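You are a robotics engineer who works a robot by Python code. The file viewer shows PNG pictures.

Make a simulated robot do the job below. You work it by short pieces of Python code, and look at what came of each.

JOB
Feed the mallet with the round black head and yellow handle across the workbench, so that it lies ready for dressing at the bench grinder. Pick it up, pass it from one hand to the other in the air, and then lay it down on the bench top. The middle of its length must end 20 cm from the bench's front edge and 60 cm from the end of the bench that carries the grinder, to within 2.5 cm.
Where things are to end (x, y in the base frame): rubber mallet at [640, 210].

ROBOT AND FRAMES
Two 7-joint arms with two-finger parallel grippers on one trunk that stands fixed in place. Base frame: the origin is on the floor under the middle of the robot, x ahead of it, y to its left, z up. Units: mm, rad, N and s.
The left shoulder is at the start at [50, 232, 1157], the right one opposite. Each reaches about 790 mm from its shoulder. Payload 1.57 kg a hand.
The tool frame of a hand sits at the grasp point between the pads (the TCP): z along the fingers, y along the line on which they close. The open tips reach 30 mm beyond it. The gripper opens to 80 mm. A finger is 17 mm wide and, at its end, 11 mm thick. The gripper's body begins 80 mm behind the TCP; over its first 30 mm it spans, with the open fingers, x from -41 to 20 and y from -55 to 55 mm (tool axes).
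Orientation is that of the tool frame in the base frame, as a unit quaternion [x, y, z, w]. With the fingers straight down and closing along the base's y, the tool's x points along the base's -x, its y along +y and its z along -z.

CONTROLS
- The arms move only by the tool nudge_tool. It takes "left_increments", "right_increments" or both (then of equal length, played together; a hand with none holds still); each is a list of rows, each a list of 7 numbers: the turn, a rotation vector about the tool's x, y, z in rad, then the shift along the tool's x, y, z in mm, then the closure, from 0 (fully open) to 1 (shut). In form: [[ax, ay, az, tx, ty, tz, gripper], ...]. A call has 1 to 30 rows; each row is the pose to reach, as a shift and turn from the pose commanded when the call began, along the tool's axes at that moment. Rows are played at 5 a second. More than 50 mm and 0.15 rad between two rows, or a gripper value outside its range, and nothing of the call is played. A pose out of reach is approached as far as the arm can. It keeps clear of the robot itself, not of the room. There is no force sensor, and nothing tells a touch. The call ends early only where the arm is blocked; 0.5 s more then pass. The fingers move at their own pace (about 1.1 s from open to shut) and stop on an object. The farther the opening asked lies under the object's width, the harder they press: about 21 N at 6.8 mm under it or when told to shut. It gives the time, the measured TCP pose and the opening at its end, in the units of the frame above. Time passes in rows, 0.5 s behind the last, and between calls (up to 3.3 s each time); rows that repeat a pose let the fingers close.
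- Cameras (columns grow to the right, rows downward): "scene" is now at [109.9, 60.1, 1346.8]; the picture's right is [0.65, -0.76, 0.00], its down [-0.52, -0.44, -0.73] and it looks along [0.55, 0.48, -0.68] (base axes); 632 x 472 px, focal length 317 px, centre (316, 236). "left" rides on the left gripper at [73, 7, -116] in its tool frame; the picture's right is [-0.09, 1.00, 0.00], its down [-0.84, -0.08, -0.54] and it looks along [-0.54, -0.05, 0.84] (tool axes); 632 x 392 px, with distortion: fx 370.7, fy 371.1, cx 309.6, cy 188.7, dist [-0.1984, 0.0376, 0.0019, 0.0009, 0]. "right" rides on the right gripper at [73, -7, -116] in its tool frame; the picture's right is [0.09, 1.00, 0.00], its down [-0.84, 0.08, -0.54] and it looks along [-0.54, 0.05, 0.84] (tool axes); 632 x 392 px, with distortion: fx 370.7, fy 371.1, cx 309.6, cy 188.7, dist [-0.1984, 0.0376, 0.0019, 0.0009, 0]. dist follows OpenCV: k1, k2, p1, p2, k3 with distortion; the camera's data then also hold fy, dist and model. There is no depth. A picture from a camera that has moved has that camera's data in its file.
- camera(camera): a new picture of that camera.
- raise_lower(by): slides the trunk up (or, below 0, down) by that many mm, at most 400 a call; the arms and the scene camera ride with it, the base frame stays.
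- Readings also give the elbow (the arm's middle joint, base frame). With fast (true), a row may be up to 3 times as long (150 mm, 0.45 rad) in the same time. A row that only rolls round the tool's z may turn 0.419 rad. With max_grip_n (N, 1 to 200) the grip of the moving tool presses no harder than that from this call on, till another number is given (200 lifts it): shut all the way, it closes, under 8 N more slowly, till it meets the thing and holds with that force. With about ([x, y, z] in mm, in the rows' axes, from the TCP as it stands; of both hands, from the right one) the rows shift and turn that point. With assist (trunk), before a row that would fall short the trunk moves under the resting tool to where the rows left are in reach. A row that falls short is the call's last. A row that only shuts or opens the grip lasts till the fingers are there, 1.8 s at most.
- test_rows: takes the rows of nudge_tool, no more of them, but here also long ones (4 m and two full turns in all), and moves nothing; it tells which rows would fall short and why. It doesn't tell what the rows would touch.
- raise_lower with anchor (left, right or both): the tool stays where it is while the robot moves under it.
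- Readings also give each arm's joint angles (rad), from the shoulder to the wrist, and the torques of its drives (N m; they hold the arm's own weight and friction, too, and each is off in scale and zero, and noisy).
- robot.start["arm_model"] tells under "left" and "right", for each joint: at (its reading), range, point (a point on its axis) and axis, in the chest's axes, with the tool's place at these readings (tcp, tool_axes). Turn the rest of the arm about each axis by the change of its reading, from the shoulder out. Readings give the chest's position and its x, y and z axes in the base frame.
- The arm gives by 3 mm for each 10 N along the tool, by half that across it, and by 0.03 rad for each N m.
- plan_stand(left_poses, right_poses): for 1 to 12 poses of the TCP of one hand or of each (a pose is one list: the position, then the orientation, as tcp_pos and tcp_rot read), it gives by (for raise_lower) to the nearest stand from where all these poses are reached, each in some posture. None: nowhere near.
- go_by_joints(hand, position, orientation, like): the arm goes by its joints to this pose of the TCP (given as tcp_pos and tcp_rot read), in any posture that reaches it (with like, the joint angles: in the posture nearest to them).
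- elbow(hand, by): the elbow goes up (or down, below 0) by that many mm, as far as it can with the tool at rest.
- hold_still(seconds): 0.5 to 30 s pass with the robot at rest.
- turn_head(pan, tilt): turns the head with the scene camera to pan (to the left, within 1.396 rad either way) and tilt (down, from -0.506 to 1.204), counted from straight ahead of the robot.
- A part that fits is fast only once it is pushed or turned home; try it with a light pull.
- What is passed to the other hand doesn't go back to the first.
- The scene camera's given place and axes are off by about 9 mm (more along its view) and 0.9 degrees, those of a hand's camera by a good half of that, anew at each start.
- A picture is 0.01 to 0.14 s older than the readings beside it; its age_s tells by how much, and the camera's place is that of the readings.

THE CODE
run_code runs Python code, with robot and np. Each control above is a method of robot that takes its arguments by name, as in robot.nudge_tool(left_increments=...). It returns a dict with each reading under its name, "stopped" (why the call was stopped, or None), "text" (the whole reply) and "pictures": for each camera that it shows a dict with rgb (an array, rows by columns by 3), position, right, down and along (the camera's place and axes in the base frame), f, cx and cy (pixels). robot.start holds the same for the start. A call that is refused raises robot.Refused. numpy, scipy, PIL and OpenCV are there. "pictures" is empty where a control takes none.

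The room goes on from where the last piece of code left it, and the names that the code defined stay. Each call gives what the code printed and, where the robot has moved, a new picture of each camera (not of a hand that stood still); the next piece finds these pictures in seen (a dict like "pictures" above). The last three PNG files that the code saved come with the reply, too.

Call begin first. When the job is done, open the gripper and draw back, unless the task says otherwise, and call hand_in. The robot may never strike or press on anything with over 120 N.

Request:
begin()

```text
The code runs in /workdir/runs/start0.
time: 0.0
left_tcp_pos: [390.3, 443.2, 1134.4]
left_tcp_rot: [0.0, 1.0, 0.0, -0.001]
left_width: 80.2
left_joint angles: [-0.281, 2.096, 0.449, 1.55, 2.075, -1.693, 0.202]
left_joint torques: [5.54, 6.35, 5.71, -2.26, 0.11, 0.06, -0.14]
left_elbow: [110.9, 482.4, 1301.2]
right_tcp_pos: [410.7, 2.1, 1223.7]
right_tcp_rot: [0.0, 1.0, 0.001, 0.0]
right_width: 79.8
right_joint angles: [2.082, 0.059, -1.326, 1.127, -1.187, 2.011, -1.923]
right_joint torques: [12.71, 2.65, 3.28, -1.2, -0.09, -0.11, 0.14]
right_elbow: [302.1, -231.1, 1306.6]
trunk travel left (down, up): [-325.0, 118.0]
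chest position: [0.4, 0.6, 1156.5]
chest axes: [[1.0, -0.0002, 0.0], [0.0002, 1.0, 0.0], [0.0, 0.0, 1.0]]
head pan, tilt: [0.71, 0.75]
at 0 s; pictures: scene, right, left
```

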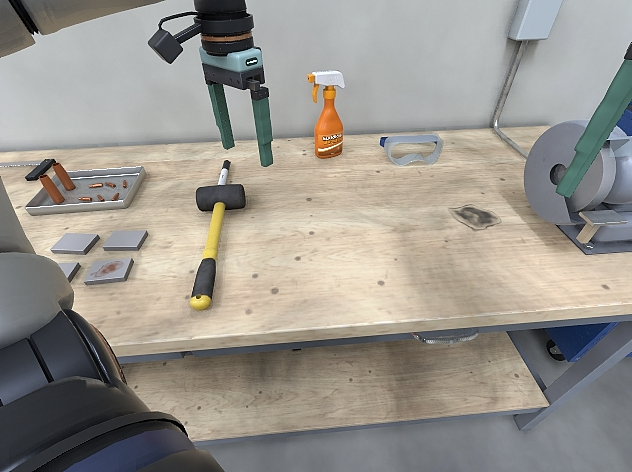

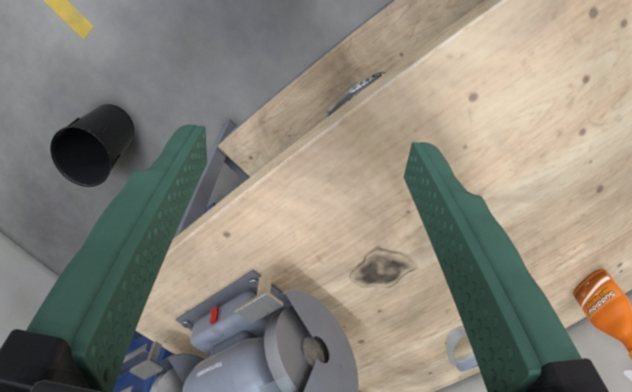

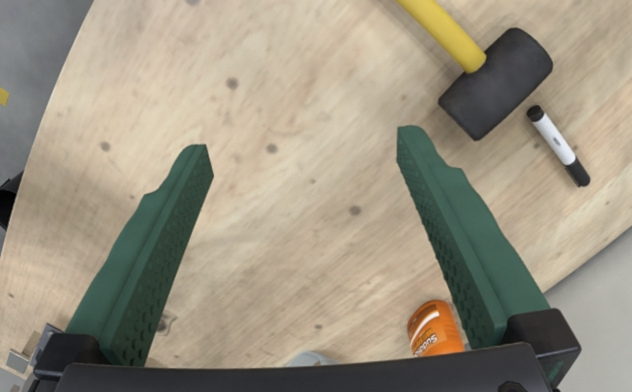

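```python
import json, cv2
from PIL import Image
s=robot.start
for k,v in s.items():
    if k=='pictures':
        for c,p in v.items():
            print(c,{a:(b if a!='rgb' else b.shape) for a,b in p.items()})
    elif k!='text': print(k,v)
def save(p,name,sc=2,crop=None):
    im=p['rgb'] if isinstance(p,dict) else p
    if crop is not None:
        im=im[crop[1]:crop[3],crop[0]:crop[2]]
    Image.fromarray(cv2.resize(np.ascontiguousarray(im),None,fx=sc,fy=sc,interpolation=cv2.INTER_CUBIC)).save(name)
save(s['pictures']['scene'],'s0.png')
```

```text
stopped None
time 0.0
left_tcp_pos [390.3, 443.2, 1134.4]
left_tcp_rot [0.0, 1.0, 0.0, -0.001]
left_width 80.2
left_joint angles [-0.281, 2.096, 0.449, 1.55, 2.075, -1.693, 0.202]
left_joint torques [5.54, 6.35, 5.71, -2.26, 0.11, 0.06, -0.14]
left_elbow [110.9, 482.4, 1301.2]
right_tcp_pos [410.7, 2.1, 1223.7]
right_tcp_rot [0.0, 1.0, 0.001, 0.0]
right_width 79.8
right_joint angles [2.082, 0.059, -1.326, 1.127, -1.187, 2.011, -1.923]
right_joint torques [12.71, 2.65, 3.28, -1.2, -0.09, -0.11, 0.14]
right_elbow [302.1, -231.1, 1306.6]
trunk travel left (down, up) [-325.0, 118.0]
chest position [0.4, 0.6, 1156.5]
chest axes [[1.0, -0.0002, 0.0], [0.0002, 1.0, 0.0], [0.0, 0.0, 1.0]]
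head pan, tilt [0.71, 0.75]
scene {'position': array([ 109.9,   60.1, 1346.8]), 'right': array([ 0.6516, -0.7585,  0.    ]), 'down': array([-0.5175, -0.4446, -0.7311]), 'along': array([ 0.5546,  0.4764, -0.6823]), 'f': 317.4, 'cx': 316.0, 'cy': 236.0, 'age_s': 0.046, 'rgb': (472, 632, 3)}
right {'position': array([ 337.2,   -4.3, 1339.6]), 'right': array([-9.080e-02,  9.958e-01,  8.000e-04]), 'down': array([0.8362, 0.0758, 0.5432]), 'along': array([ 0.5409,  0.05  , -0.8396]), 'f': 370.7, 'cx': 309.6, 'cy': 188.7, 'fy': 371.1, 'dist': array([-0.1984,  0.0376,  0.0019,  0.0009,  0.    ]), 'model': 'radial', 'age_s': 0.049, 'rgb': (392, 632, 3)}
left {'position': array([ 316.4,  449. , 1252. ]), 'right': array([ 8.96e-02,  9.96e-01, -4.00e-04]), 'down': array([ 0.8364, -0.075 ,  0.543 ]), 'along': array([ 0.5407, -0.0489, -0.8398]), 'f': 370.7, 'cx': 309.6, 'cy': 188.7, 'fy': 371.1, 'dist': array([-0.1984,  0.0376,  0.0019,  0.0009,  0.    ]), 'model': 'radial', 'age_s': 0.023, 'rgb': (392, 632, 3)}
arm_model {'left': {'at': [-0.28047, 2.09701, 0.44907, 1.5495, 2.07555, -1.69262, 0.20263], 'range': [[-1.15192, 2.96706], [-0.40143, 2.56563], [-2.56563, 2.56563], [0.03491, 2.51327], [-2.86234, 2.86234], [-2.00713, 2.00713], [-3.00197, 3.00197]], 'point': [[50.0, 167.7, 0.0], [50.0, 232.1, 0.0], [62.3, 308.5, 42.6], [110.3, 482.4, 144.4], [201.4, 481.6, 165.1], [389.8, 442.9, 188.6], [389.8, 442.9, 133.6]], 'axis': [[0.0, -1.0, 0.0], [0.9609, 0.0, -0.2768], [-0.139, -0.8647, -0.4826], [0.2016, 0.4524, -0.8687], [-0.9723, 0.1996, -0.1217], [-0.2011, -0.9796, -0.0002], [-0.0002, -0.0001, 1.0]], 'slides': [False, False, False, False, False, False, False], 'tcp': [389.8, 442.9, -21.4], 'tool_axes': [[-1.0, -0.0002, -0.0002], [-0.0002, 1.0, 0.0001], [0.0002, 0.0001, -1.0]]}, 'right':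 {'at': [2.08253, 0.05986, -1.32645, 1.12696, -1.187, 2.00992, -1.9237], 'range': [[-1.15192, 2.96706], [-0.40143, 2.56563], [-2.56563, 2.56563], [0.03491, 2.51327], [-2.86234, 2.86234], [-2.00713, 2.00713], [-3.00197, 3.00197]], 'point': [[50.0, -167.7, 0.0], [50.0, -232.1, 0.0], [126.9, -237.4, 43.2], [305.0, -230.4, 148.7], [349.8, -162.3, 194.3], [410.4, 2.2, 276.9], [410.4, 2.3, 221.9]], 'axis': [[0.0, -1.0, 0.0], [0.4896, 0.0, -0.8719], [0.8704, -0.0599, 0.4887], [-0.4877, -0.2414, 0.839], [0.3126, 0.849, 0.426], [-0.9384, 0.3455, 0.0001], [0.0002, 0.0009, -1.0]], 'slides': [False, False, False, False, False, False, False], 'tcp': [410.4, 2.4, 66.9], 'tool_axes': [[-1.0, -0.0002, -0.0002], [-0.0002, 1.0, 0.0009], [0.0002, 0.0009, -1.0]]}}
at 0 s; pictures: s0.png
```

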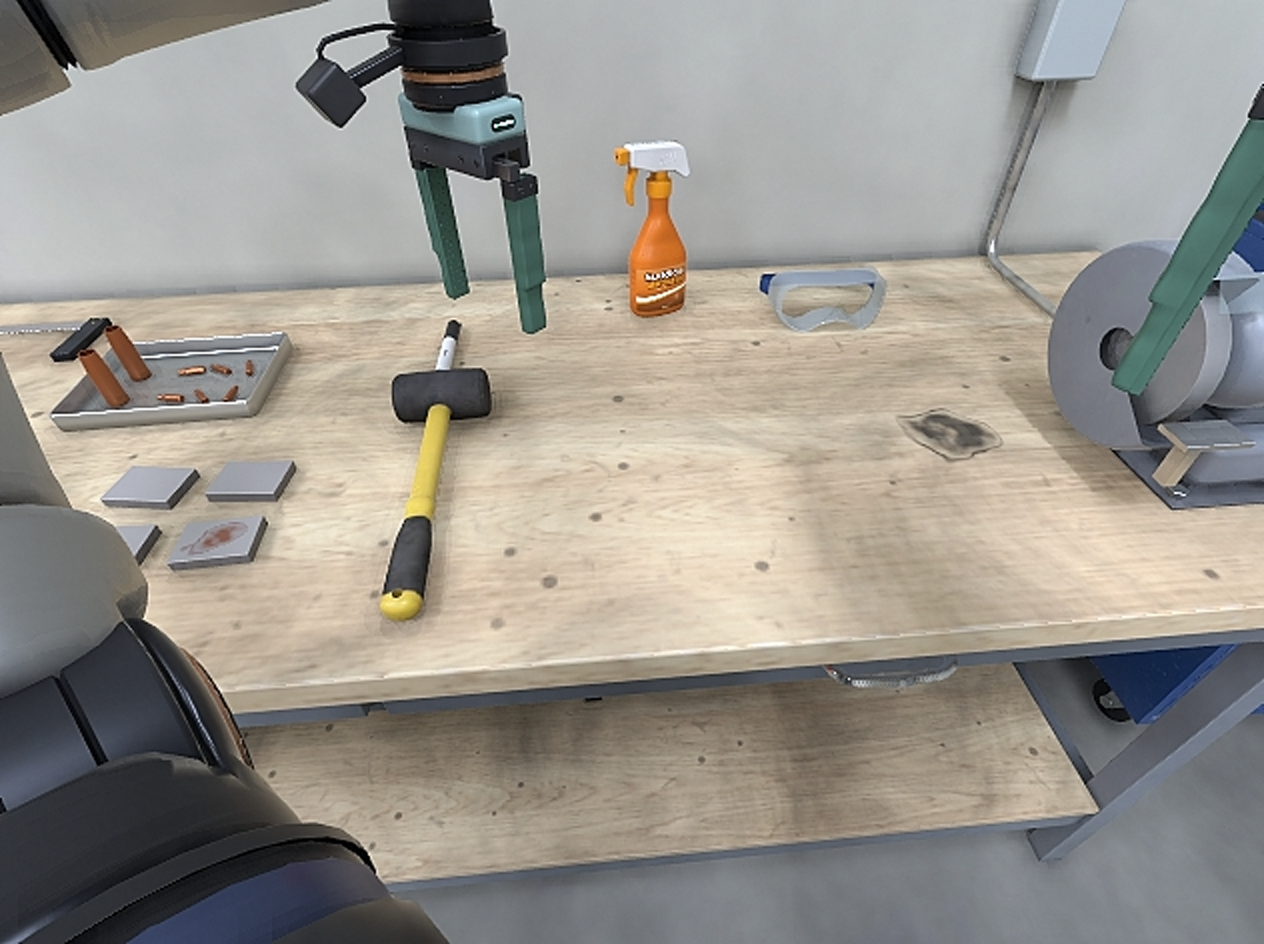

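```python
from scipy.spatial.transform import Rotation as Rot
np.set_printoptions(precision=3,suppress=True,linewidth=150)
def ray(p,u,v):
    fx=p['f'];fy=p.get('fy',fx)
    if 'dist' in p:
        K=np.array([[fx,0,p['cx']],[0,fy,p['cy']],[0,0,1.]])
        x,y=cv2.undistortPointsIter(np.array([[[u,v]]],float),K,np.array(p['dist']),None,None,(cv2.TERM_CRITERIA_COUNT|cv2.TERM_CRITERIA_EPS,100,1e-9))[0,0]
    else:
        x=(u-p['cx'])/fx;y=(v-p['cy'])/fy
    d=np.array(p['along'])+x*np.array(p['right'])+y*np.array(p['down'])
    return np.array(p['position'],float),d/np.linalg.norm(d)
def onz(p,u,v,z):
    o,d=ray(p,u,v);return o+d*(z-o[2])/d[2]
def tri(*obs):
    A=np.zeros((3,3));b=np.zeros(3);rs=[]
    for p,u,v in obs:
        o,d=ray(p,u,v);M=np.eye(3)-np.outer(d,d);A+=M;b+=M@o;rs.append((o,M))
    X=np.linalg.solve(A,b)
    return X,[round(float(np.linalg.norm(M@(X-o))),1) for o,M in rs]
def proj(p,X):
    X=np.atleast_2d(np.array(X,float))-p['position']
    c=np.stack([X@p['right'],X@p['down'],X@p['along']],1)
    fx=p['f'];fy=p.get('fy',fx)
    K=np.array([[fx,0,p['cx']],[0,fy,p['cy']],[0,0,1.]])
    return cv2.projectPoints(c,np.zeros(3),np.zeros(3),K,np.array(p.get('dist',np.zeros(5)),float))[0][:,0]
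P0=s['pictures'];S,L,Rr=P0['scene'],P0['left'],P0['right']
for name,a,b in [('k1',(596/2,517/2),(232,83)),('k2',(623/2,466/2),(271,149)),('k3',(617/2,398/2),(354,210)),('k4',(762/2,566/2),(105,146)),('marker',(453/2,324/2),(583,183)),('neck',(439/2,408/2),(479,64))]:
    print(name,tri((S,*a),(L,*b)))
print(tri((S,762/2,566/2),(Rr,473,97)),tri((L,105,146),(Rr,473,97)))
print(tri((S,1211/2,574/2),(Rr,227,234)))
print(tri((S,950/2,434/2),(Rr,383,267)))
save(L,'l0.png');save(Rr,'r0.png')
```

```text
k1 (array([413.069, 363.139, 890.037]), [3.6, 3.6])
k2 (array([488.549, 392.565, 890.039]), [5.4, 5.4])
k3 (array([577.578, 480.052, 889.532]), [6.3, 6.3])
k4 (array([462.381, 204.849, 897.18 ]), [3.9, 3.9])
marker (array([579.995, 805.819, 866.494]), [7.6, 7.6])
neck (array([409.399, 606.805, 903.582]), [2.1, 2.1])
(array([459.895, 210.452, 899.704]), [6.2, 6.2]) (array([460.118, 211.699, 910.572]), [0.6, 0.6])
(array([ 730.092, -104.466,  882.006]), [2.3, 2.3])
(array([763.635, 153.208, 894.311]), [6.7, 6.7])
at 0 s; pictures: l0.png, r0.png
```

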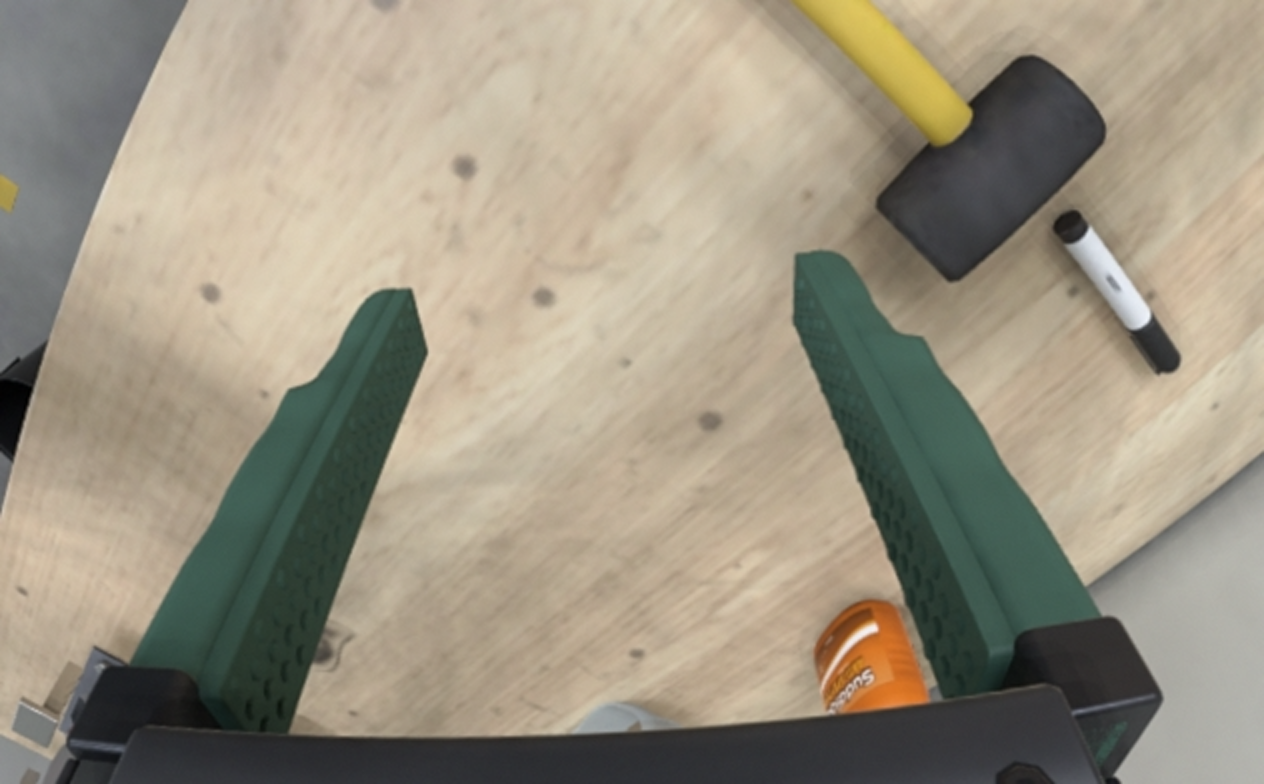

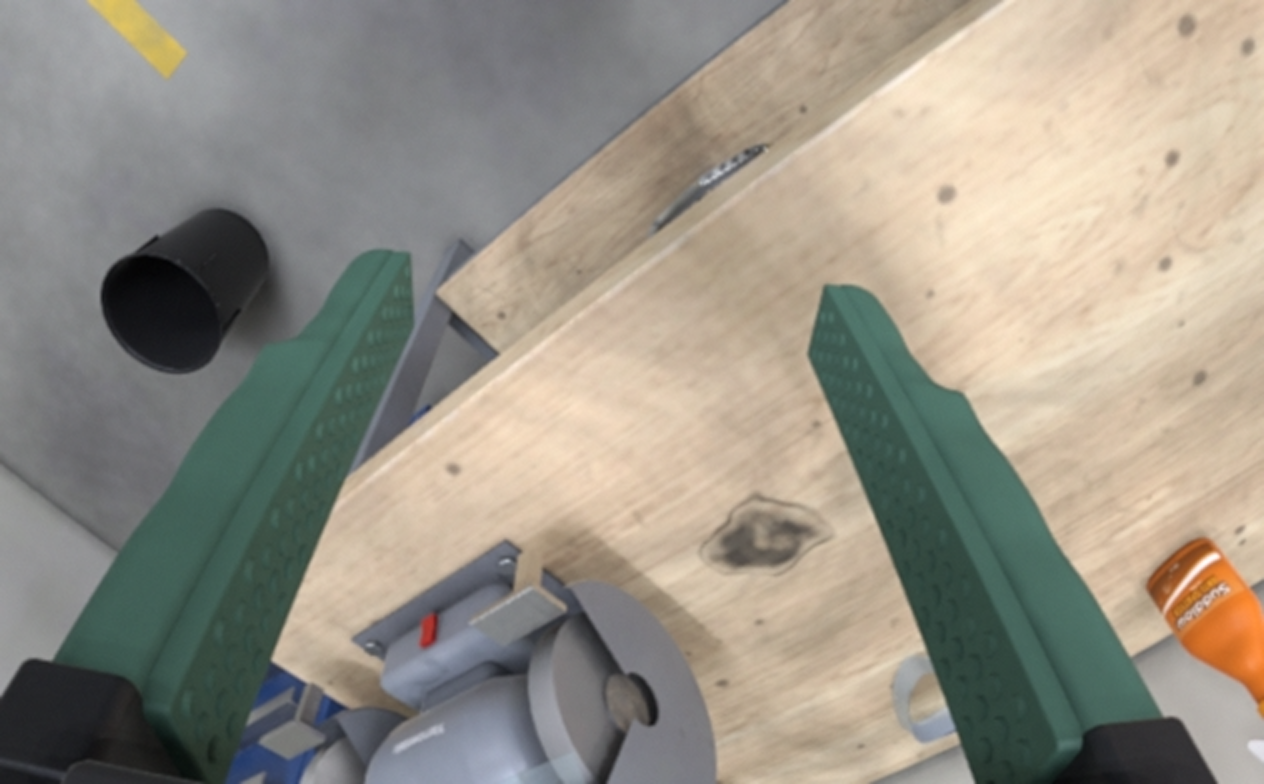

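```python
for name,a,b in [('k1',(1172/2,158/2),(232,83.5)),('k2',(1164/2,264/2),(271.5,148.5)),('k3',(1199/2,378/2),(354.5,210)),('k4',(473.5,97),(105,146.5)),('k5',(1247/2,46/2),(192,0))]:
    print(name,tri((Rr,*a),(L,*b)))
for z in (895,905):
  print('z',z)
  print('butt',onz(S,401/2,608/2,z+15),'headtop',onz(S,441/2,388/2,z+40),'neck',onz(S,439/2,408/2,z+30))
  print('L head',onz(L,992/2,168/2,z+28),onz(L,951/2,128/2,z+28),onz(L,833/2,0,z+25))
  print('edge S',onz(S,225/2,692/2,z),onz(S,1260/2,606/2,z))
  print('edge R',onz(Rr,1000/2,2/2,z),onz(Rr,350/2,488/2,z))
  print('edge L',onz(L,186/2,2/2,z),onz(L,2/2,510/2,z))
  print('end R',onz(Rr,275/2,662/2,z),onz(Rr,400/2,715/2,z))
  print('grinder base',onz(Rr,510/2,541/2,z),onz(Rr,353/2,640/2,z))
  print('spray',onz(S,658/2,310/2,z),'goggles',onz(S,820/2,330/2,z), 'plates',onz(S,265/2,545/2,z),onz(S,295/2,470/2,z))
```

```text
k1 (array([409.569, 366.759, 912.204]), [1.3, 1.3])
k2 (array([482.69 , 394.659, 912.014]), [0.2, 0.2])
k3 (array([569.   , 477.606, 912.991]), [0.9, 0.9])
k4 (array([460.081, 212.044, 911.354]), [0.8, 0.8])
k5 (array([327.435, 356.945, 953.419]), [1.1, 1.1])
z 895
butt [217.478 402.26  910.   ] headtop [410.209 597.006 935.   ] neck [393.137 581.178 925.   ]
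L head [425.858 616.776 923.   ] [405.886 593.691 923.   ] [347.941 537.175 920.   ]
edge S [ 89.369 450.554 895.   ] [ 698.517 -138.535  895.   ]
edge R [340.338 221.624 895.   ] [ 750.588 -187.616  895.   ]
edge L [312.3   239.106 895.   ] [626.241 -74.538 895.   ]
end R [1012.032 -307.87   895.   ] [1087.353 -179.222  895.   ]
grinder base [795.899 -54.937 895.   ] [ 955.939 -213.071  895.   ]
spray [760.046 569.382 895.   ] goggles [861.802 365.986 895.   ] plates [179.686 569.328 895.   ] [249.634 645.098 895.   ]
z 905
butt [215.015 394.426 920.   ] headtop [402.917 583.968 945.   ] neck [386.422 568.824 935.   ]
L head [422.531 611.676 933.   ] [403.166 589.293 933.   ] [346.991 534.52  930.   ]
edge S [ 89.824 441.912 905.   ] [ 685.489 -134.138  905.   ]
edge R [340.267 216.542 905.   ] [ 741.29  -183.493  905.   ]
edge L [312.415 244.985 905.   ] [617.562 -59.873 905.   ]
end R [ 996.854 -301.042  905.   ] [1070.48  -175.288  905.   ]
grinder base [785.582 -53.798 905.   ] [ 942.022 -208.375  905.   ]
spray [745.655 558.11  905.   ] goggles [845.159 359.215 905.   ] plates [178.142 558.057 905.   ] [246.541 632.149 905.   ]
at 0 s; pictures: none, as the robot has not moved
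```

```python
import time
from scipy.spatial.transform import Slerp
st={'r':s}
grip={'left':0.0,'right':0.0}
def pose(h,r=None):
    r=r or st['r'];return np.array(r[h+'_tcp_pos'],float),Rot.from_quat(r[h+'_tcp_rot'])
def ori(az,tilt=0.,roll=0.):
    # az: heading (deg) of tool -x; tilt: fingers lean toward that heading
    return Rot.from_euler('z',az,degrees=True)*Rot.from_euler('x',roll,degrees=True)*Rot.from_euler('y',-tilt,degrees=True)*Rot.from_quat([0,1,0,0])
def mkrows(h,p1,R1,n,g=None,smooth=True):
    p0,R0=pose(h)
    if p1 is None:p1=p0
    if R1 is None:R1=R0
    rv=(R0.inv()*R1).as_rotvec();t=R0.inv().apply(np.array(p1,float)-p0)
    g=grip[h] if g is None else g
    out=[]
    for i in range(1,n+1):
        a=i/n
        if smooth:a=0.5*a+0.5*(0.5-0.5*np.cos(np.pi*a))
        out.append([float(x) for x in (*(rv*a),*(t*a),g)])
    return out
def nrows(h,p1,R1,v,w):
    p0,R0=pose(h)
    d=0 if p1 is None else np.linalg.norm(np.array(p1)-p0)
    a=0 if R1 is None else (R0.inv()*R1).magnitude()
    return int(max(2,np.ceil(1.3*d/v),np.ceil(1.3*a/w)))
def show(r):
    print('t',r.get('time'),'stopped',r.get('stopped'))
    for h in('left','right'):
        if h+'_tcp_pos' in r: print(h,r[h+'_tcp_pos'],r[h+'_tcp_rot'],'w',r[h+'_width'],'q',r[h+'_joint angles'],'tau',r[h+'_joint torques'],'elb',r[h+'_elbow'])
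    print('chest',r.get('chest position'))
def upd(r,q=False):
    st['r']={**st['r'],**r}
    if not q: show(r)
    return r
def go(left=None,right=None,v=30,w=0.11,q=False,**kw):
    T={h:t for h,t in(('left',left),('right',right)) if t is not None}
    n=max(nrows(h,*t,v,w) for h,t in T.items())
    n=min(n,30)
    r=robot.nudge_tool(**{h+'_increments':mkrows(h,*t,n) for h,t in T.items()},**kw)
    if r['stopped']: print(r['text'])
    return upd(r,q)
def test(left=None,right=None,n=12):
    T={h:t for h,t in(('left',left),('right',right)) if t is not None}
    r=robot.test_rows(**{h+'_increments':mkrows(h,*t,n) for h,t in T.items()})
    print(r['text'])
def setgrip(h,g,n=2,**kw):
    grip[h]=g
    return upd(robot.nudge_tool(**{h+'_increments':[[0,0,0,0,0,0,g]]*n},**kw))
def PQ(p,R): return [float(x) for x in (*p,*R.as_quat())]
print(ori(0,30).as_matrix())
print(robot.plan_stand(left_poses=[PQ([355,540,945],ori(46,20)),PQ([400,20,1080],ori(-90,20))],right_poses=[PQ([400,-20,1080],ori(90,30)),PQ([575,160,945],ori(37,30))])['text'])
test(left=([355,540,945],ori(46,20)))
test(right=([575,160,945],ori(37,30)))
test(left=([400,20,1080],ori(-90,20)),right=([400,-20,1080],ori(90,30)))
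```

```text
[[-0.866  0.     0.5  ]
 [ 0.     1.     0.   ]
 [-0.5    0.    -0.866]]
by: None
every row is in reach
every row is in reach
left hand would fall short: row 12 (row 12: joint 1, 2 at its end (1 is at the shoulder); short by 25.0 mm and 0.087 rad; the last pose is in reach with the trunk moved by -100.0 mm; with assist the robot looks for a place from which the rows are in reach)
right hand would fall short: row 10, 11, 12 (row 10: joint 7 at its end (1 is at the shoulder); short by 10.0 mm and 0.122 rad; another posture of the arm reaches the last pose; with assist the robot looks for a place from which the rows are in reach)
at 0 s; pictures: scene
```

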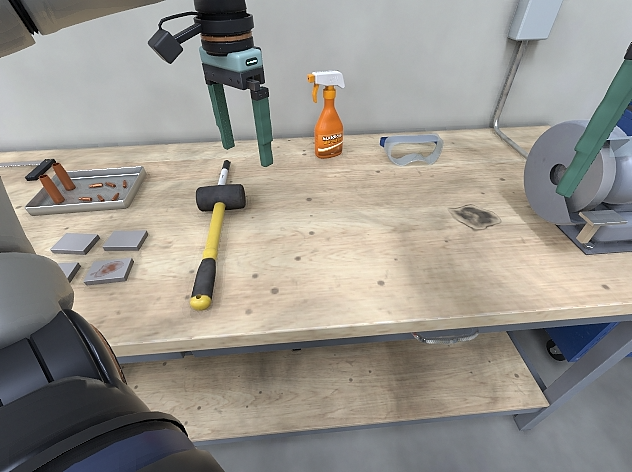

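```python
from scipy.optimize import least_squares
AM=s['arm_model']
def fk(h,q,chest=np.array([0.4,0.6,1156.5]),pts=False):
    m=AM[h];R=np.eye(3);t=np.zeros(3);PP=[];AX=[]
    for i in range(7):
        a=np.array(m['axis'][i]);a=a/np.linalg.norm(a);p=np.array(m['point'][i])
        PP.append(R@p+t+chest);AX.append(R@a)
        Ri=Rot.from_rotvec(a*(q[i]-m['at'][i])).as_matrix()
        t=R@(p-Ri@p)+t;R=R@Ri
    P=R@np.array(m['tcp'])+t+chest;Rt=R@np.array(m['tool_axes']).T
    return (P,Rot.from_matrix(Rt),np.array(PP),np.array(AX)) if pts else (P,Rot.from_matrix(Rt))
def ik(h,p,R,q0,chest=np.array([0.4,0.6,1156.5])):
    rg=np.array(AM[h]['range']);mid=rg.mean(1);hw=(rg[:,1]-rg[:,0])/2
    def f(q):
        P,Rq=fk(h,q,chest)
        return np.r_[(P-p),200*(Rq*R.inv()).as_rotvec(),1.0*((q-mid)/hw)**3]
    r=least_squares(f,np.clip(q0,rg[:,0]+1e-3,rg[:,1]-1e-3),bounds=(rg[:,0],rg[:,1]),max_nfev=60)
    return r.x,np.linalg.norm(r.fun[:6]),np.min(np.minimum(r.x-rg[:,0],rg[:,1]-r.x))
qL=np.array(s['left_joint angles']);qR=np.array(s['right_joint angles'])
for az in(90,70,50):
  for c in ([430,0,1060],[450,80,1060],[480,120,1060]):
    u=np.array([np.cos(np.radians(az)),np.sin(np.radians(az)),0]);c=np.array(c,float)
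    a=ik('left',c+20*u,ori(az-180,22),qL);b=ik('right',c-20*u,ori(az,28),qR)
    print(az,c,'L',a[0],round(a[1],1),round(a[2],2),'R',b[0],round(b[1],1),round(b[2],2))
print(ik('left',np.array([355,540,945]),ori(46,22),qL))
print(ik('right',np.array([575,160,945]),ori(37,28),qR))
for kw in (dict(left_poses=[PQ([355,540,945],ori(46,20))]),dict(right_poses=[PQ([575,160,945],ori(37,30))]),dict(left_poses=[PQ([450,100,1060],ori(-90,22))]),dict(right_poses=[PQ([450,60,1060],ori(90,28))])):
    print(robot.plan_stand(**kw)['text'])
```

```text
90 [ 430.    0. 1060.] L [-1.152  2.566  1.359  1.788  2.072 -1.104 -0.439] 19.3 0.0 R [ 1.618  0.542 -1.316  1.979 -1.571  1.35  -3.002] 64.6 0.0
90 [ 450.   80. 1060.] L [-0.988  2.511  1.102  1.688  2.277 -1.135 -0.731] 0.0 0.06 R [ 1.713  0.327 -1.458  1.772 -1.571  1.203 -3.002] 59.9 0.0
90 [ 480.  120. 1060.] L [-1.     2.481  1.058  1.556  2.314 -1.199 -0.891] 0.0 0.08 R [ 1.767  0.206 -1.55   1.617 -1.571  1.099 -3.002] 68.9 0.0
70 [ 430.    0. 1060.] L [-1.152  2.566  1.329  1.717  2.202 -1.145 -0.881] 34.4 0.0 R [ 1.521  0.548 -1.206  1.903 -1.57   1.422 -3.002] 2.1 0.0
70 [ 450.   80. 1060.] L [-1.117  2.566  1.229  1.516  2.294 -1.333 -1.107] 0.0 0.0 R [ 1.714  0.312 -1.45   1.661 -1.491  1.238 -2.988] 0.0 0.01
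70 [ 480.  120. 1060.] L [-1.082  2.566  1.112  1.37   2.373 -1.373 -1.29 ] 0.0 0.0 R [ 1.67   0.152 -1.405  1.462 -1.57   1.271 -3.002] 8.3 0.0
50 [ 430.    0. 1060.] L [-1.152  2.566  1.315  1.677  2.27  -1.198 -1.262] 55.3 0.0 R [ 1.842  0.56  -1.556  2.003 -1.573  1.212 -2.518] 0.0 0.48
50 [ 450.   80. 1060.] L [-1.152  2.566  1.266  1.479  2.301 -1.412 -1.447] 21.0 0.0 R [ 1.858  0.276 -1.591  1.754 -1.58   1.18  -2.482] 0.0 0.52
50 [ 480.  120. 1060.] L [-1.152  2.566  1.215  1.328  2.317 -1.483 -1.593] 19.1 0.0 R [ 1.833  0.123 -1.59   1.518 -1.568  1.178 -2.571] 0.0 0.43
(array([-0.498,  1.239,  0.671,  1.967,  1.036, -1.595,  0.944]), np.float64(0.0027745194450499605), np.float64(0.4123282485302062))
(array([ 1.543, -0.287, -1.641,  0.719, -1.733,  1.056, -2.725]), np.float64(0.017685211159692123), np.float64(0.11425435092700814))
by: 0.0
by: 0.0
by: 0.0
by: 0.0
at 0 s; pictures: scene
```

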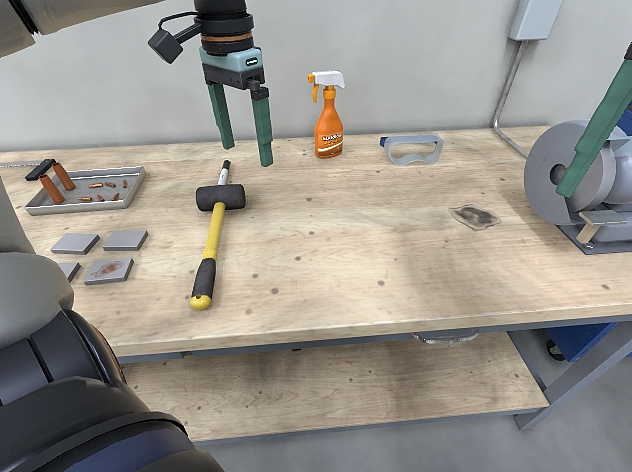

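```python
rng=np.random.default_rng(0)
def allik(h,p,R,chest=np.array([0.4,0.6,1156.5]),n=24):
    rg=np.array(AM[h]['range']);out=[]
    for i in range(n):
        q,e,m=ik(h,np.array(p,float),R,rng.uniform(rg[:,0],rg[:,1]),chest)
        if e<1 and not any(np.abs(q-o[0]).max()<0.4 for o in out): out.append((q,m))
    for q,m in sorted(out,key=lambda o:-o[1]): print('  ',q,round(m,2),'elbow',fk(h,q,chest,True)[2][3].round())
t0=time.time()
print('L pick');allik('left',[355,540,945],ori(46,22),n=16)
print('L hand');allik('left',[450,100,1060],ori(-90,22),n=16)
print('R hand');allik('right',[450,60,1060],ori(90,28),n=16)
print('R lay');allik('right',[575,160,945],ori(37,28),n=16)
print(time.time()-t0)
```

```text
L pick
   [ 0.352  1.908 -0.664  1.967  1.386 -1.006  1.17 ] 0.55 elbow [  36.  515. 1243.]
   [ 0.286  1.938 -0.629  1.967 -1.736  0.967 -1.963] 0.55 elbow [  39.  512. 1252.]
   [ 2.256  0.083  2.2    1.967 -1.644 -0.568 -1.17 ] 0.37 elbow [ 284.  273. 1332.]
   [ 2.027 -0.055  2.017  1.967  1.669  0.842  1.977] 0.35 elbow [ 319.  235. 1279.]
   [ 1.898 -0.108  1.908  1.967 -1.397 -0.985 -1.14 ] 0.29 elbow [ 332.  220. 1245.]
   [ 2.735  0.554  2.519  1.967 -0.884  0.2   -2.322] 0.05 elbow [ 162.  398. 1374.]
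L hand
   [ 1.729  0.693 -1.46   1.688  1.92  -1.438 -0.548] 0.57 elbow [ 286.  405. 1197.]
   [ 1.951  0.686 -1.759  1.688 -1.054  1.277  2.518] 0.48 elbow [ 275.  404. 1242.]
   [ 1.593  0.671 -1.275  1.688 -1.32   1.544  2.627] 0.38 elbow [ 293.  401. 1168.]
   [-0.988  2.511  1.102  1.688  2.277 -1.135 -0.731] 0.06 elbow [ 263.  392. 1286.]
   [-0.903  2.551  0.979  1.688 -0.765  1.074  2.347] 0.01 elbow [ 257.  383. 1305.]
R hand
   [ 1.655  0.28  -1.387  1.493  1.801 -1.322 -0.346] 0.68 elbow [ 338. -294. 1184.]
R lay
   [ 1.501 -0.287 -1.544  0.718  1.306 -1.096  0.406] 0.11 elbow [ 327. -129. 1138.]
   [ 1.543 -0.287 -1.641  0.719 -1.733  1.056 -2.725] 0.11 elbow [ 327. -129. 1147.]
14.169704675674438
at 0 s; pictures: none, as the robot has not moved
```

```python
qR2=np.array([1.655,0.28,-1.387,1.493,1.801,-1.322,-0.346])
for dz in (0,-60):
 ch=np.array([0.4,0.6,1156.5+dz])
 for az in(90,105,120):
  for c in ([420,120,1060],[420,170,1060],[470,150,1060]):
    u=np.array([np.cos(np.radians(az)),np.sin(np.radians(az)),0]);c=np.array(c,float)
    a=ik('left',c+20*u,ori(az-180,22),qL,ch);b=ik('right',c-20*u,ori(az,28),qR2,ch)
    print(dz,az,c,'L',a[0],round(a[1],1),round(a[2],2),'R',b[0],round(b[1],1),round(b[2],2))
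```

```text
0 90 [ 420.  120. 1060.] L [-0.872  2.367  0.998  1.841  2.29  -1.122 -0.764] 0.0 0.2 R [ 1.674  0.189 -1.404  1.53   1.77  -1.283 -0.218] 0.0 0.59
0 90 [ 420.  170. 1060.] L [-0.796  2.26   0.893  1.834  2.311 -1.174 -0.895] 0.0 0.31 R [ 1.69   0.024 -1.419  1.371  1.76  -1.266 -0.214] 0.0 0.43
0 90 [ 470.  150. 1060.] L [-0.944  2.402  0.994  1.606  2.328 -1.206 -0.942] 0.0 0.16 R [ 1.668  0.022 -1.397  1.185  1.784 -1.319 -0.402] 0.0 0.42
0 105 [ 420.  120. 1060.] L [-0.815  2.336  0.972  1.95   2.19  -1.037 -0.417] 0.0 0.23 R [ 1.659  0.138 -1.389  1.373  1.887 -1.368 -0.584] 0.0 0.54
0 105 [ 420.  170. 1060.] L [-0.729  2.22   0.858  1.946  2.218 -1.086 -0.562] 0.0 0.35 R [ 1.674 -0.03  -1.399  1.203  1.877 -1.356 -0.59 ] 0.0 0.37
0 105 [ 470.  150. 1060.] L [-0.883  2.359  0.961  1.73   2.242 -1.101 -0.61 ] 0.0 0.21 R [ 1.666 -0.058 -1.382  0.973  1.892 -1.428 -0.784] 0.0 0.34
0 120 [ 420.  120. 1060.] L [-0.769  2.329  0.962  2.045  2.065 -0.986 -0.035] 0.0 0.24 R [ 1.668  0.054 -1.399  1.18   1.99  -1.481 -0.935] 0.0 0.46
0 120 [ 420.  170. 1060.] L [-0.672  2.203  0.835  2.047  2.1   -1.025 -0.194] 0.0 0.36 R [ 1.68  -0.125 -1.4    0.979  1.977 -1.481 -0.959] 0.0 0.28
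0 120 [ 470.  150. 1060.] L [-0.83   2.34   0.938  1.839  2.126 -1.028 -0.244] 0.0 0.23 R [ 1.684 -0.202 -1.376  0.66   1.961 -1.585 -1.18 ] 0.0 0.2
-60 90 [ 420.  120. 1060.] L [-0.816  2.38   1.1    1.749  2.357 -1.285 -0.749] 0.0 0.19 R [ 1.8    0.163 -1.366  1.443  1.887 -1.36  -0.238] 0.0 0.56
-60 90 [ 420.  170. 1060.] L [-0.744  2.277  0.998  1.743  2.371 -1.337 -0.871] 0.0 0.29 R [ 1.818 -0.002 -1.381  1.28   1.875 -1.343 -0.24 ] 0.0 0.4
-60 90 [ 470.  150. 1060.] L [-0.89   2.422  1.087  1.514  2.365 -1.365 -0.919] 0.0 0.14 R [ 1.795 -0.013 -1.37   1.084  1.884 -1.401 -0.425] 0.0 0.39
-60 105 [ 420.  120. 1060.] L [-0.759  2.344  1.081  1.857  2.276 -1.203 -0.422] 0.0 0.22 R [ 1.784  0.107 -1.357  1.282  1.989 -1.45  -0.592] 0.0 0.51
-60 105 [ 420.  170. 1060.] L [-0.679  2.234  0.973  1.853  2.296 -1.254 -0.553] 0.0 0.33 R [ 1.801 -0.063 -1.366  1.103  1.977 -1.439 -0.606] 0.0 0.34
-60 105 [ 470.  150. 1060.] L [-0.83   2.375  1.061  1.639  2.294 -1.265 -0.6  ] 0.0 0.19 R [ 1.792 -0.104 -1.357  0.852  1.975 -1.521 -0.803] 0.0 0.3
-60 120 [ 420.  120. 1060.] L [-0.711  2.333  1.074  1.95   2.179 -1.152 -0.07 ] 0.0 0.23 R [ 1.791  0.018 -1.372  1.079  2.08  -1.569 -0.938] 0.0 0.42
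-60 120 [ 420.  170. 1060.] L [-0.622  2.214  0.957  1.952  2.202 -1.196 -0.21 ] 0.0 0.35 R [ 1.807 -0.169 -1.37   0.859  2.062 -1.576 -0.973] 0.0 0.23
-60 120 [ 470.  150. 1060.] L [-0.777  2.352  1.043  1.748  2.2   -1.193 -0.257] 0.0 0.21 R [ 1.812 -0.292 -1.327  0.452  1.996 -1.709 -1.227] 0.0 0.11
at 0 s; pictures: none, as the robot has not moved
```

```python
pR=np.array([420,-20,1190.]);RR=ori(90,28)
q,e,m=ik('right',pR,RR,qR2);print(q,e,m)
try:
    r=upd(robot.go_by_joints(hand='right',position=pR.tolist(),orientation=RR.as_quat().tolist(),like=q.tolist()))
except robot.Refused as ex: print('refused',ex)
r=go(left=([335,520,1090],ori(46,0)))
```

```text
[ 1.931  0.478 -1.323  1.539  2.088 -1.524 -0.366] 0.0027466667629414197 0.4827635850007652
t 5.4 stopped None
left [390.3, 443.3, 1134.3] [0.0, 1.0, 0.0, -0.001] w 80.2 q [-0.281, 2.096, 0.449, 1.552, 2.075, -1.691, 0.204] tau [5.61, 6.32, 5.56, -2.26, 0.07, 0.03, -0.17] elb [111.5, 480.8, 1302.5]
right [419.7, -20.3, 1190.1] [0.688, -0.685, -0.169, -0.172] w 79.8 q [1.876, 0.463, -1.244, 1.539, 2.032, -1.569, -0.344] tau [13.4, -0.1, 4.49, -1.27, 0.02, 0.25, 0.14] elb [308.5, -347.0, 1244.5]
chest [-0.1, -0.6, 1157.3]
t 7.9 stopped None
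left [332.6, 519.6, 1091.8] [-0.39, 0.921, 0.001, 0.002] w 80.2 q [0.204, 1.845, 0.016, 1.623, 1.854, -1.773, 0.857] tau [3.34, 8.18, 6.39, -1.4, 0.1, -0.07, -0.1] elb [51.7, 513.3, 1236.8]
right [419.9, -20.3, 1189.9] [0.688, -0.685, -0.169, -0.172] w 79.8 q [1.88, 0.459, -1.244, 1.536, 2.033, -1.573, -0.344] tau [12.73, 0.85, 4.3, -0.95, -0.02, 0.32, 0.1] elb [308.4, -345.3, 1243.3]
chest [0.1, 0.4, 1155.3]
at 8 s; pictures: scene, right, left
```

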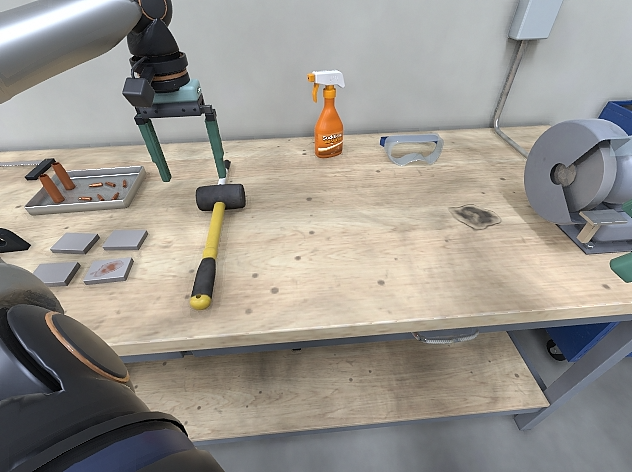

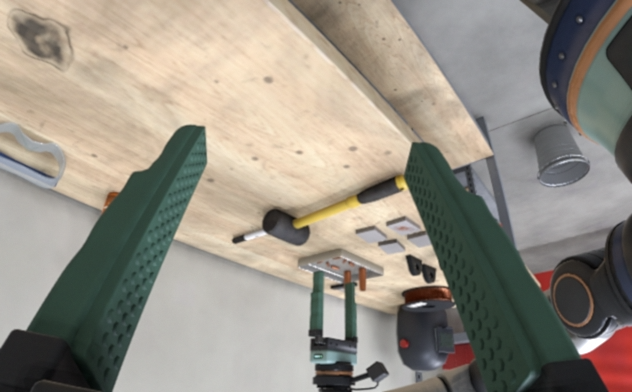

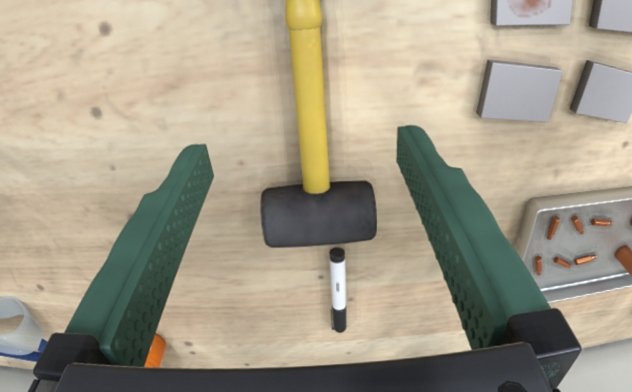

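```python
V=[('left',L,pose('left',s)),('left',seen['left'],pose('left'))]
def snap(h):
    r=robot.camera(camera=h);p=r['pictures'][h]
    if h+'_tcp_pos' in r: upd(r,True)
    return p
for p,R in (([250,430,1090],ori(46,-12)),([300,400,1060],ori(46,-5,0)),([280,465,1030],ori(46,0))):
    go(left=(p,R),q=True);robot.hold_still(seconds=0.5)
    V.append(('left',snap('left'),pose('left')))
    print(pose('left')[0])
for i in (2,3,4): save(V[i][1],f'v{i}.png')
```

```text
[ 252.8  428.6 1089.9]
[ 301.   401.  1060.8]
[ 277.9  465.3 1030. ]
at 13 s; pictures: scene, left, v2.png, v3.png, v4.png
```

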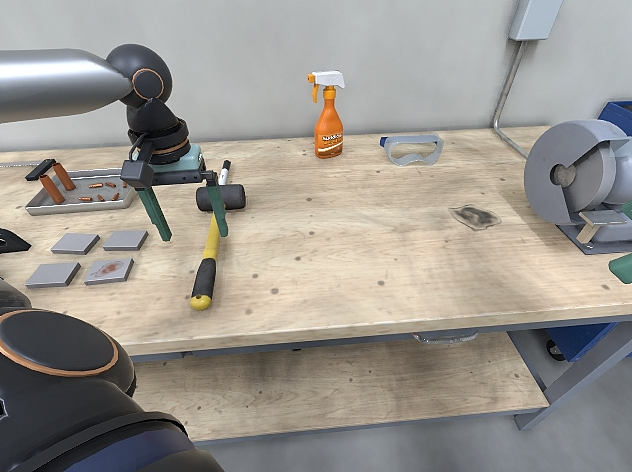

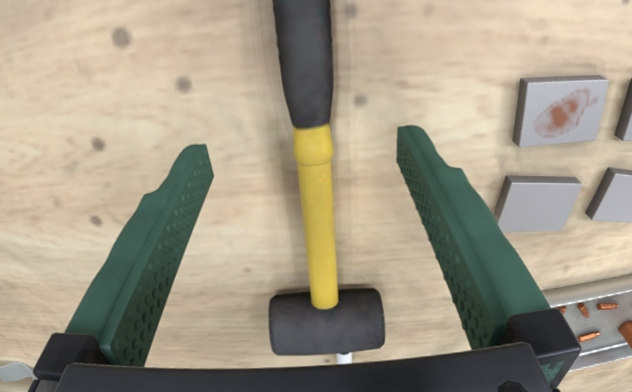

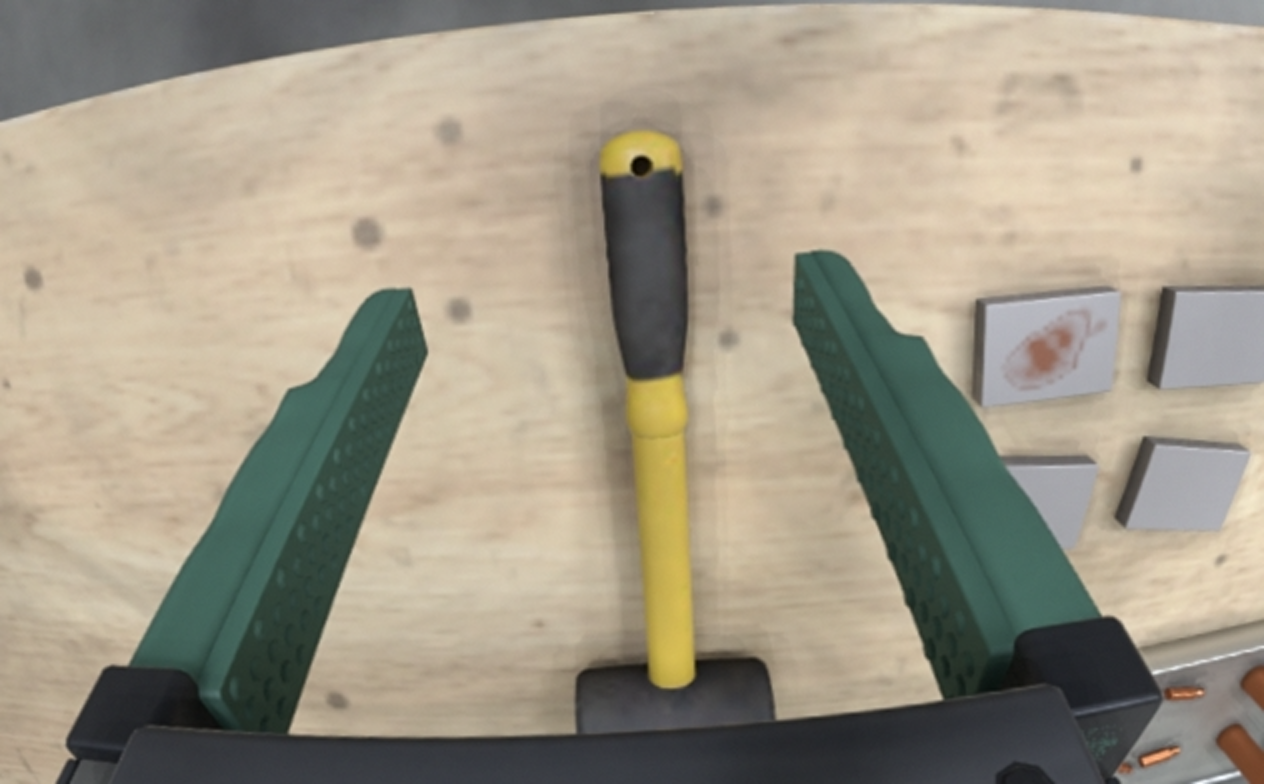

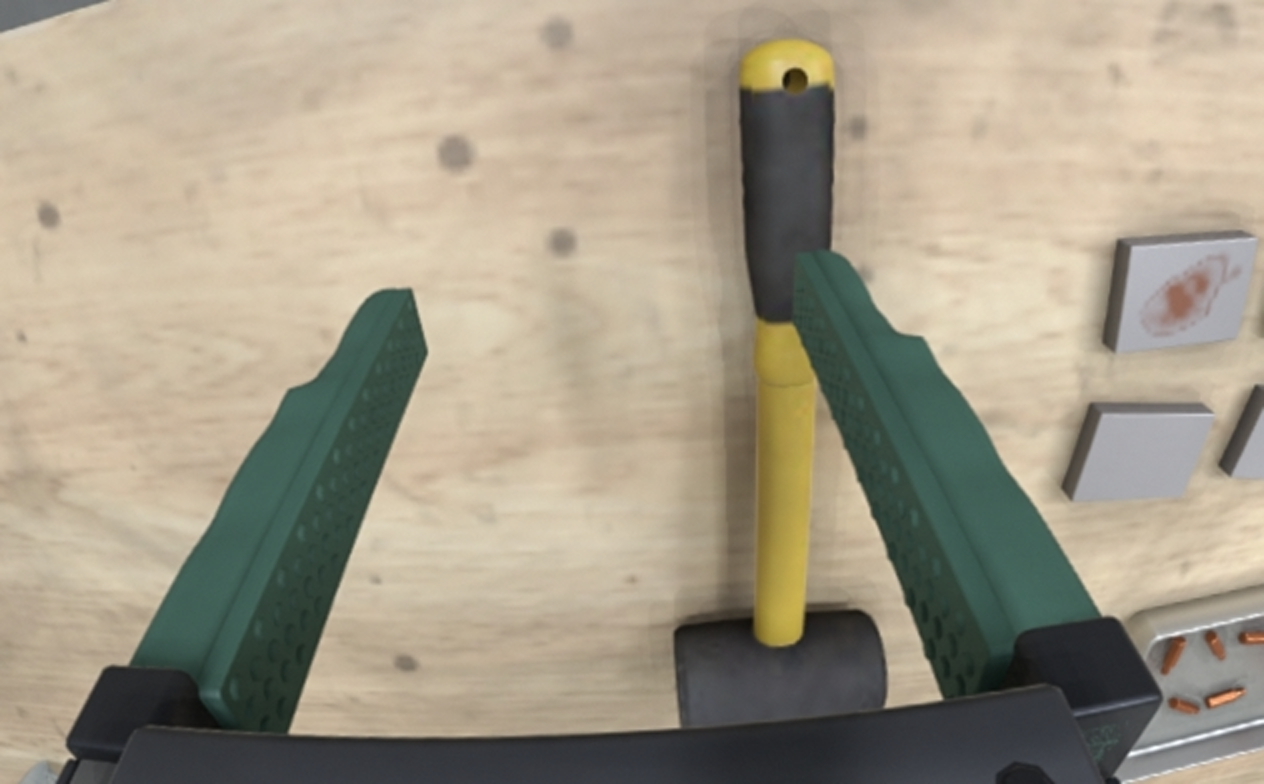

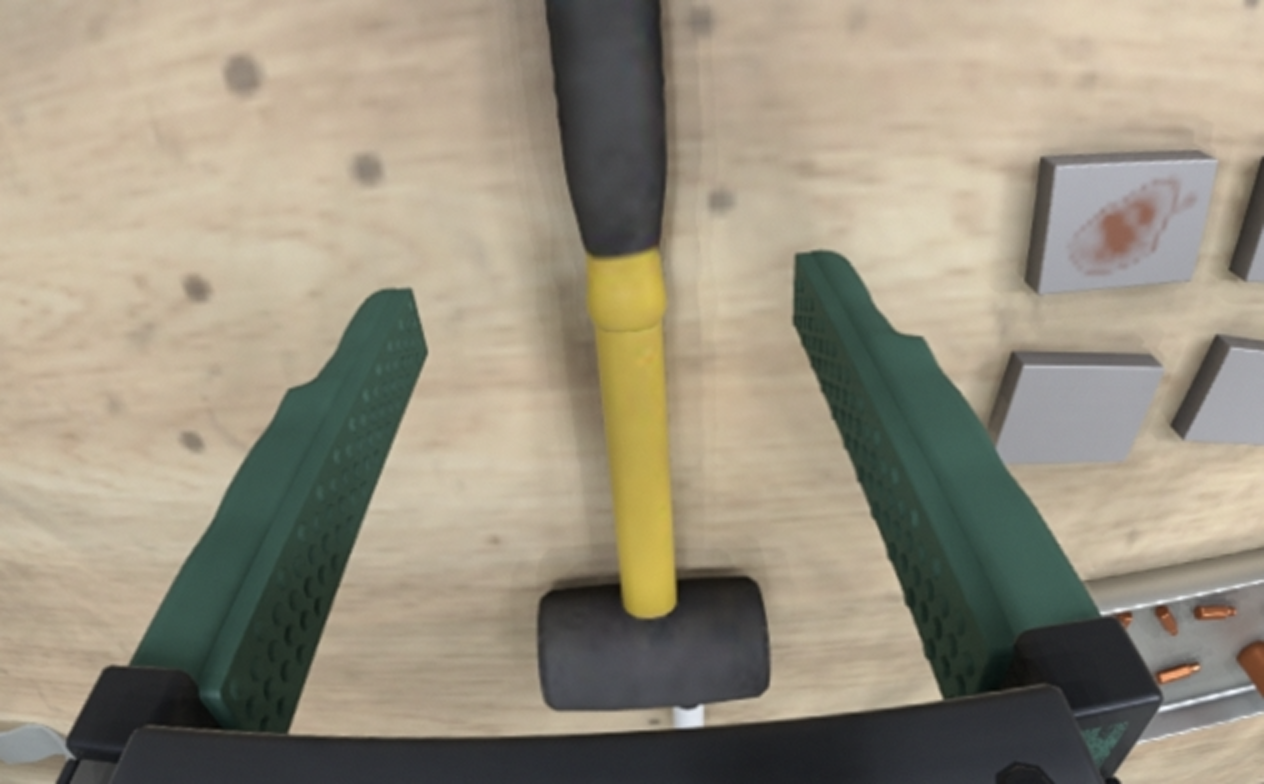

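```python
def blob(p,u,v,r=7):
    g=p['rgb'].astype(float).mean(2)
    for _ in range(3):
        x0,y0=int(round(u)),int(round(v))
        ys,xs=np.mgrid[max(0,y0-r):min(g.shape[0],y0+r+1),max(0,x0-r):min(g.shape[1],x0+r+1)]
        w=g[ys,xs];bg=np.percentile(w,70);w=np.clip(bg-w-0.35*(bg-w.min()),0,None)
        u,v=(xs*w).sum()/w.sum(),(ys*w).sum()/w.sum()
    return u,v
K={'k1':{0:(232,83.5),1:(104,28),4:(98.5,144)},'k2':{0:(271.5,148.5),1:(96,112),4:(96,220.5)},
'k3':{0:(354.5,210),2:(168.5,350),3:(202.5,331)},'k4':{0:(105,146.5),2:(16.5,139),3:(24,107.5)},
'k6':{2:(183.5,116.5),3:(227.5,76.5),4:(121,37)},'k7':{2:(229,155),3:(281,121),4:(183.5,84.5)},
'k8':{2:(364,169.5),4:(360,100.5)},'k9':{2:(356.5,103),3:(428.5,63.5),4:(350,9.5)},'k10':{2:(224.5,65.5),3:(278,16.5)},
'k11':{2:(270,312),3:(315.5,289.5),4:(247,270),0:(403.5,97.5)}}
K={k:{i:blob(V[i][1],*uv,r=4 if k=='k11' else 8) for i,uv in o.items()} for k,o in K.items()}
for k,o in K.items(): print(k,tri(*[(V[i][1],*uv) for i,uv in o.items()]))
def corr(p,x):
    A=np.stack([p['right'],p['down'],p['along']],1)
    B=A@Rot.from_rotvec(x[3:6]).as_matrix()
    return {**p,'position':p['position']+A@x[:3],'right':B[:,0],'down':B[:,1],'along':B[:,2]}
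names=list(K)
X0=np.array([tri(*[(V[i][1],*uv) for i,uv in K[k].items()])[0][:2] for k in names])
def res(x):
    out=[x[:3]/3.0,x[3:6]/0.006]
    for j,k in enumerate(names):
        X=np.r_[x[7+2*j:9+2*j],x[6]]
        for i,uv in K[k].items(): out.append((proj(corr(V[i][1],x),X)[0]-uv)/0.7)
    return np.concatenate(out)
f=least_squares(res,np.r_[np.zeros(6),910,X0.ravel()],x_scale='jac')
cov=np.linalg.inv(f.jac.T@f.jac)
print(f.x[:7],np.sqrt(np.diag(cov))[:7],np.sqrt(np.mean(f.fun[6:]**2))*0.7)
xL=f.x[:6];ZB=f.x[6]
KP={k:np.r_[f.x[7+2*j:9+2*j],ZB] for j,k in enumerate(names)}
C=[corr(v[1],xL) for v in V]
print('hole',tri((C[2],641/2,165/2),(C[3],794/2,80/2)))
print('neck top',tri((C[1],316,193),(C[2],672/2,688/2),(C[3],778/2,646/2),(C[4],649/2,618/2)))
print('grip end top',tri((C[2],654/2,379/2),(C[3],784/2,322/2),(C[4],622/2,257/2)))
save(V[1][1],'v1.png',4,(230,0,420,340))
```

```text
k1 (array([412.333, 367.435, 909.957]), [1.5, 1.7, 0.2])
k2 (array([484.746, 394.876, 909.363]), [1.3, 1.6, 0.3])
k3 (array([569.706, 477.769, 912.444]), [0.8, 1.7, 1.5])
k4 (array([457.29 , 217.563, 918.158]), [0.8, 1.4, 1.2])
k6 (array([331.557, 345.092, 905.966]), [1.3, 0.5, 0.8])
k7 (array([332.833, 397.586, 905.56 ]), [1.2, 0.2, 0.9])
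k8 (array([276.064, 518.088, 835.9  ]), [0.2, 0.2])
k9 (array([226.227, 450.345, 908.342]), [1.1, 0.3, 0.7])
k10 (array([274.042, 348.285, 907.539]), [0.8, 0.8])
k11 (array([440.647, 529.068, 910.358]), [1.9, 1.2, 1.0, 1.0])
[  3.716  -1.373   5.952   0.005   0.      0.004 898.589] [1.33  1.736 1.334 0.003 0.003 0.003 1.968] 0.31653485443030577
hole (array([229.289, 419.692, 923.989]), [0.1, 0.1])
neck top (array([407.677, 596.336, 930.472]), [0.5, 0.6, 0.5, 0.4])
grip end top (array([294.943, 484.324, 912.345]), [0.4, 0.1, 0.3])
at 13 s; pictures: v1.png
```

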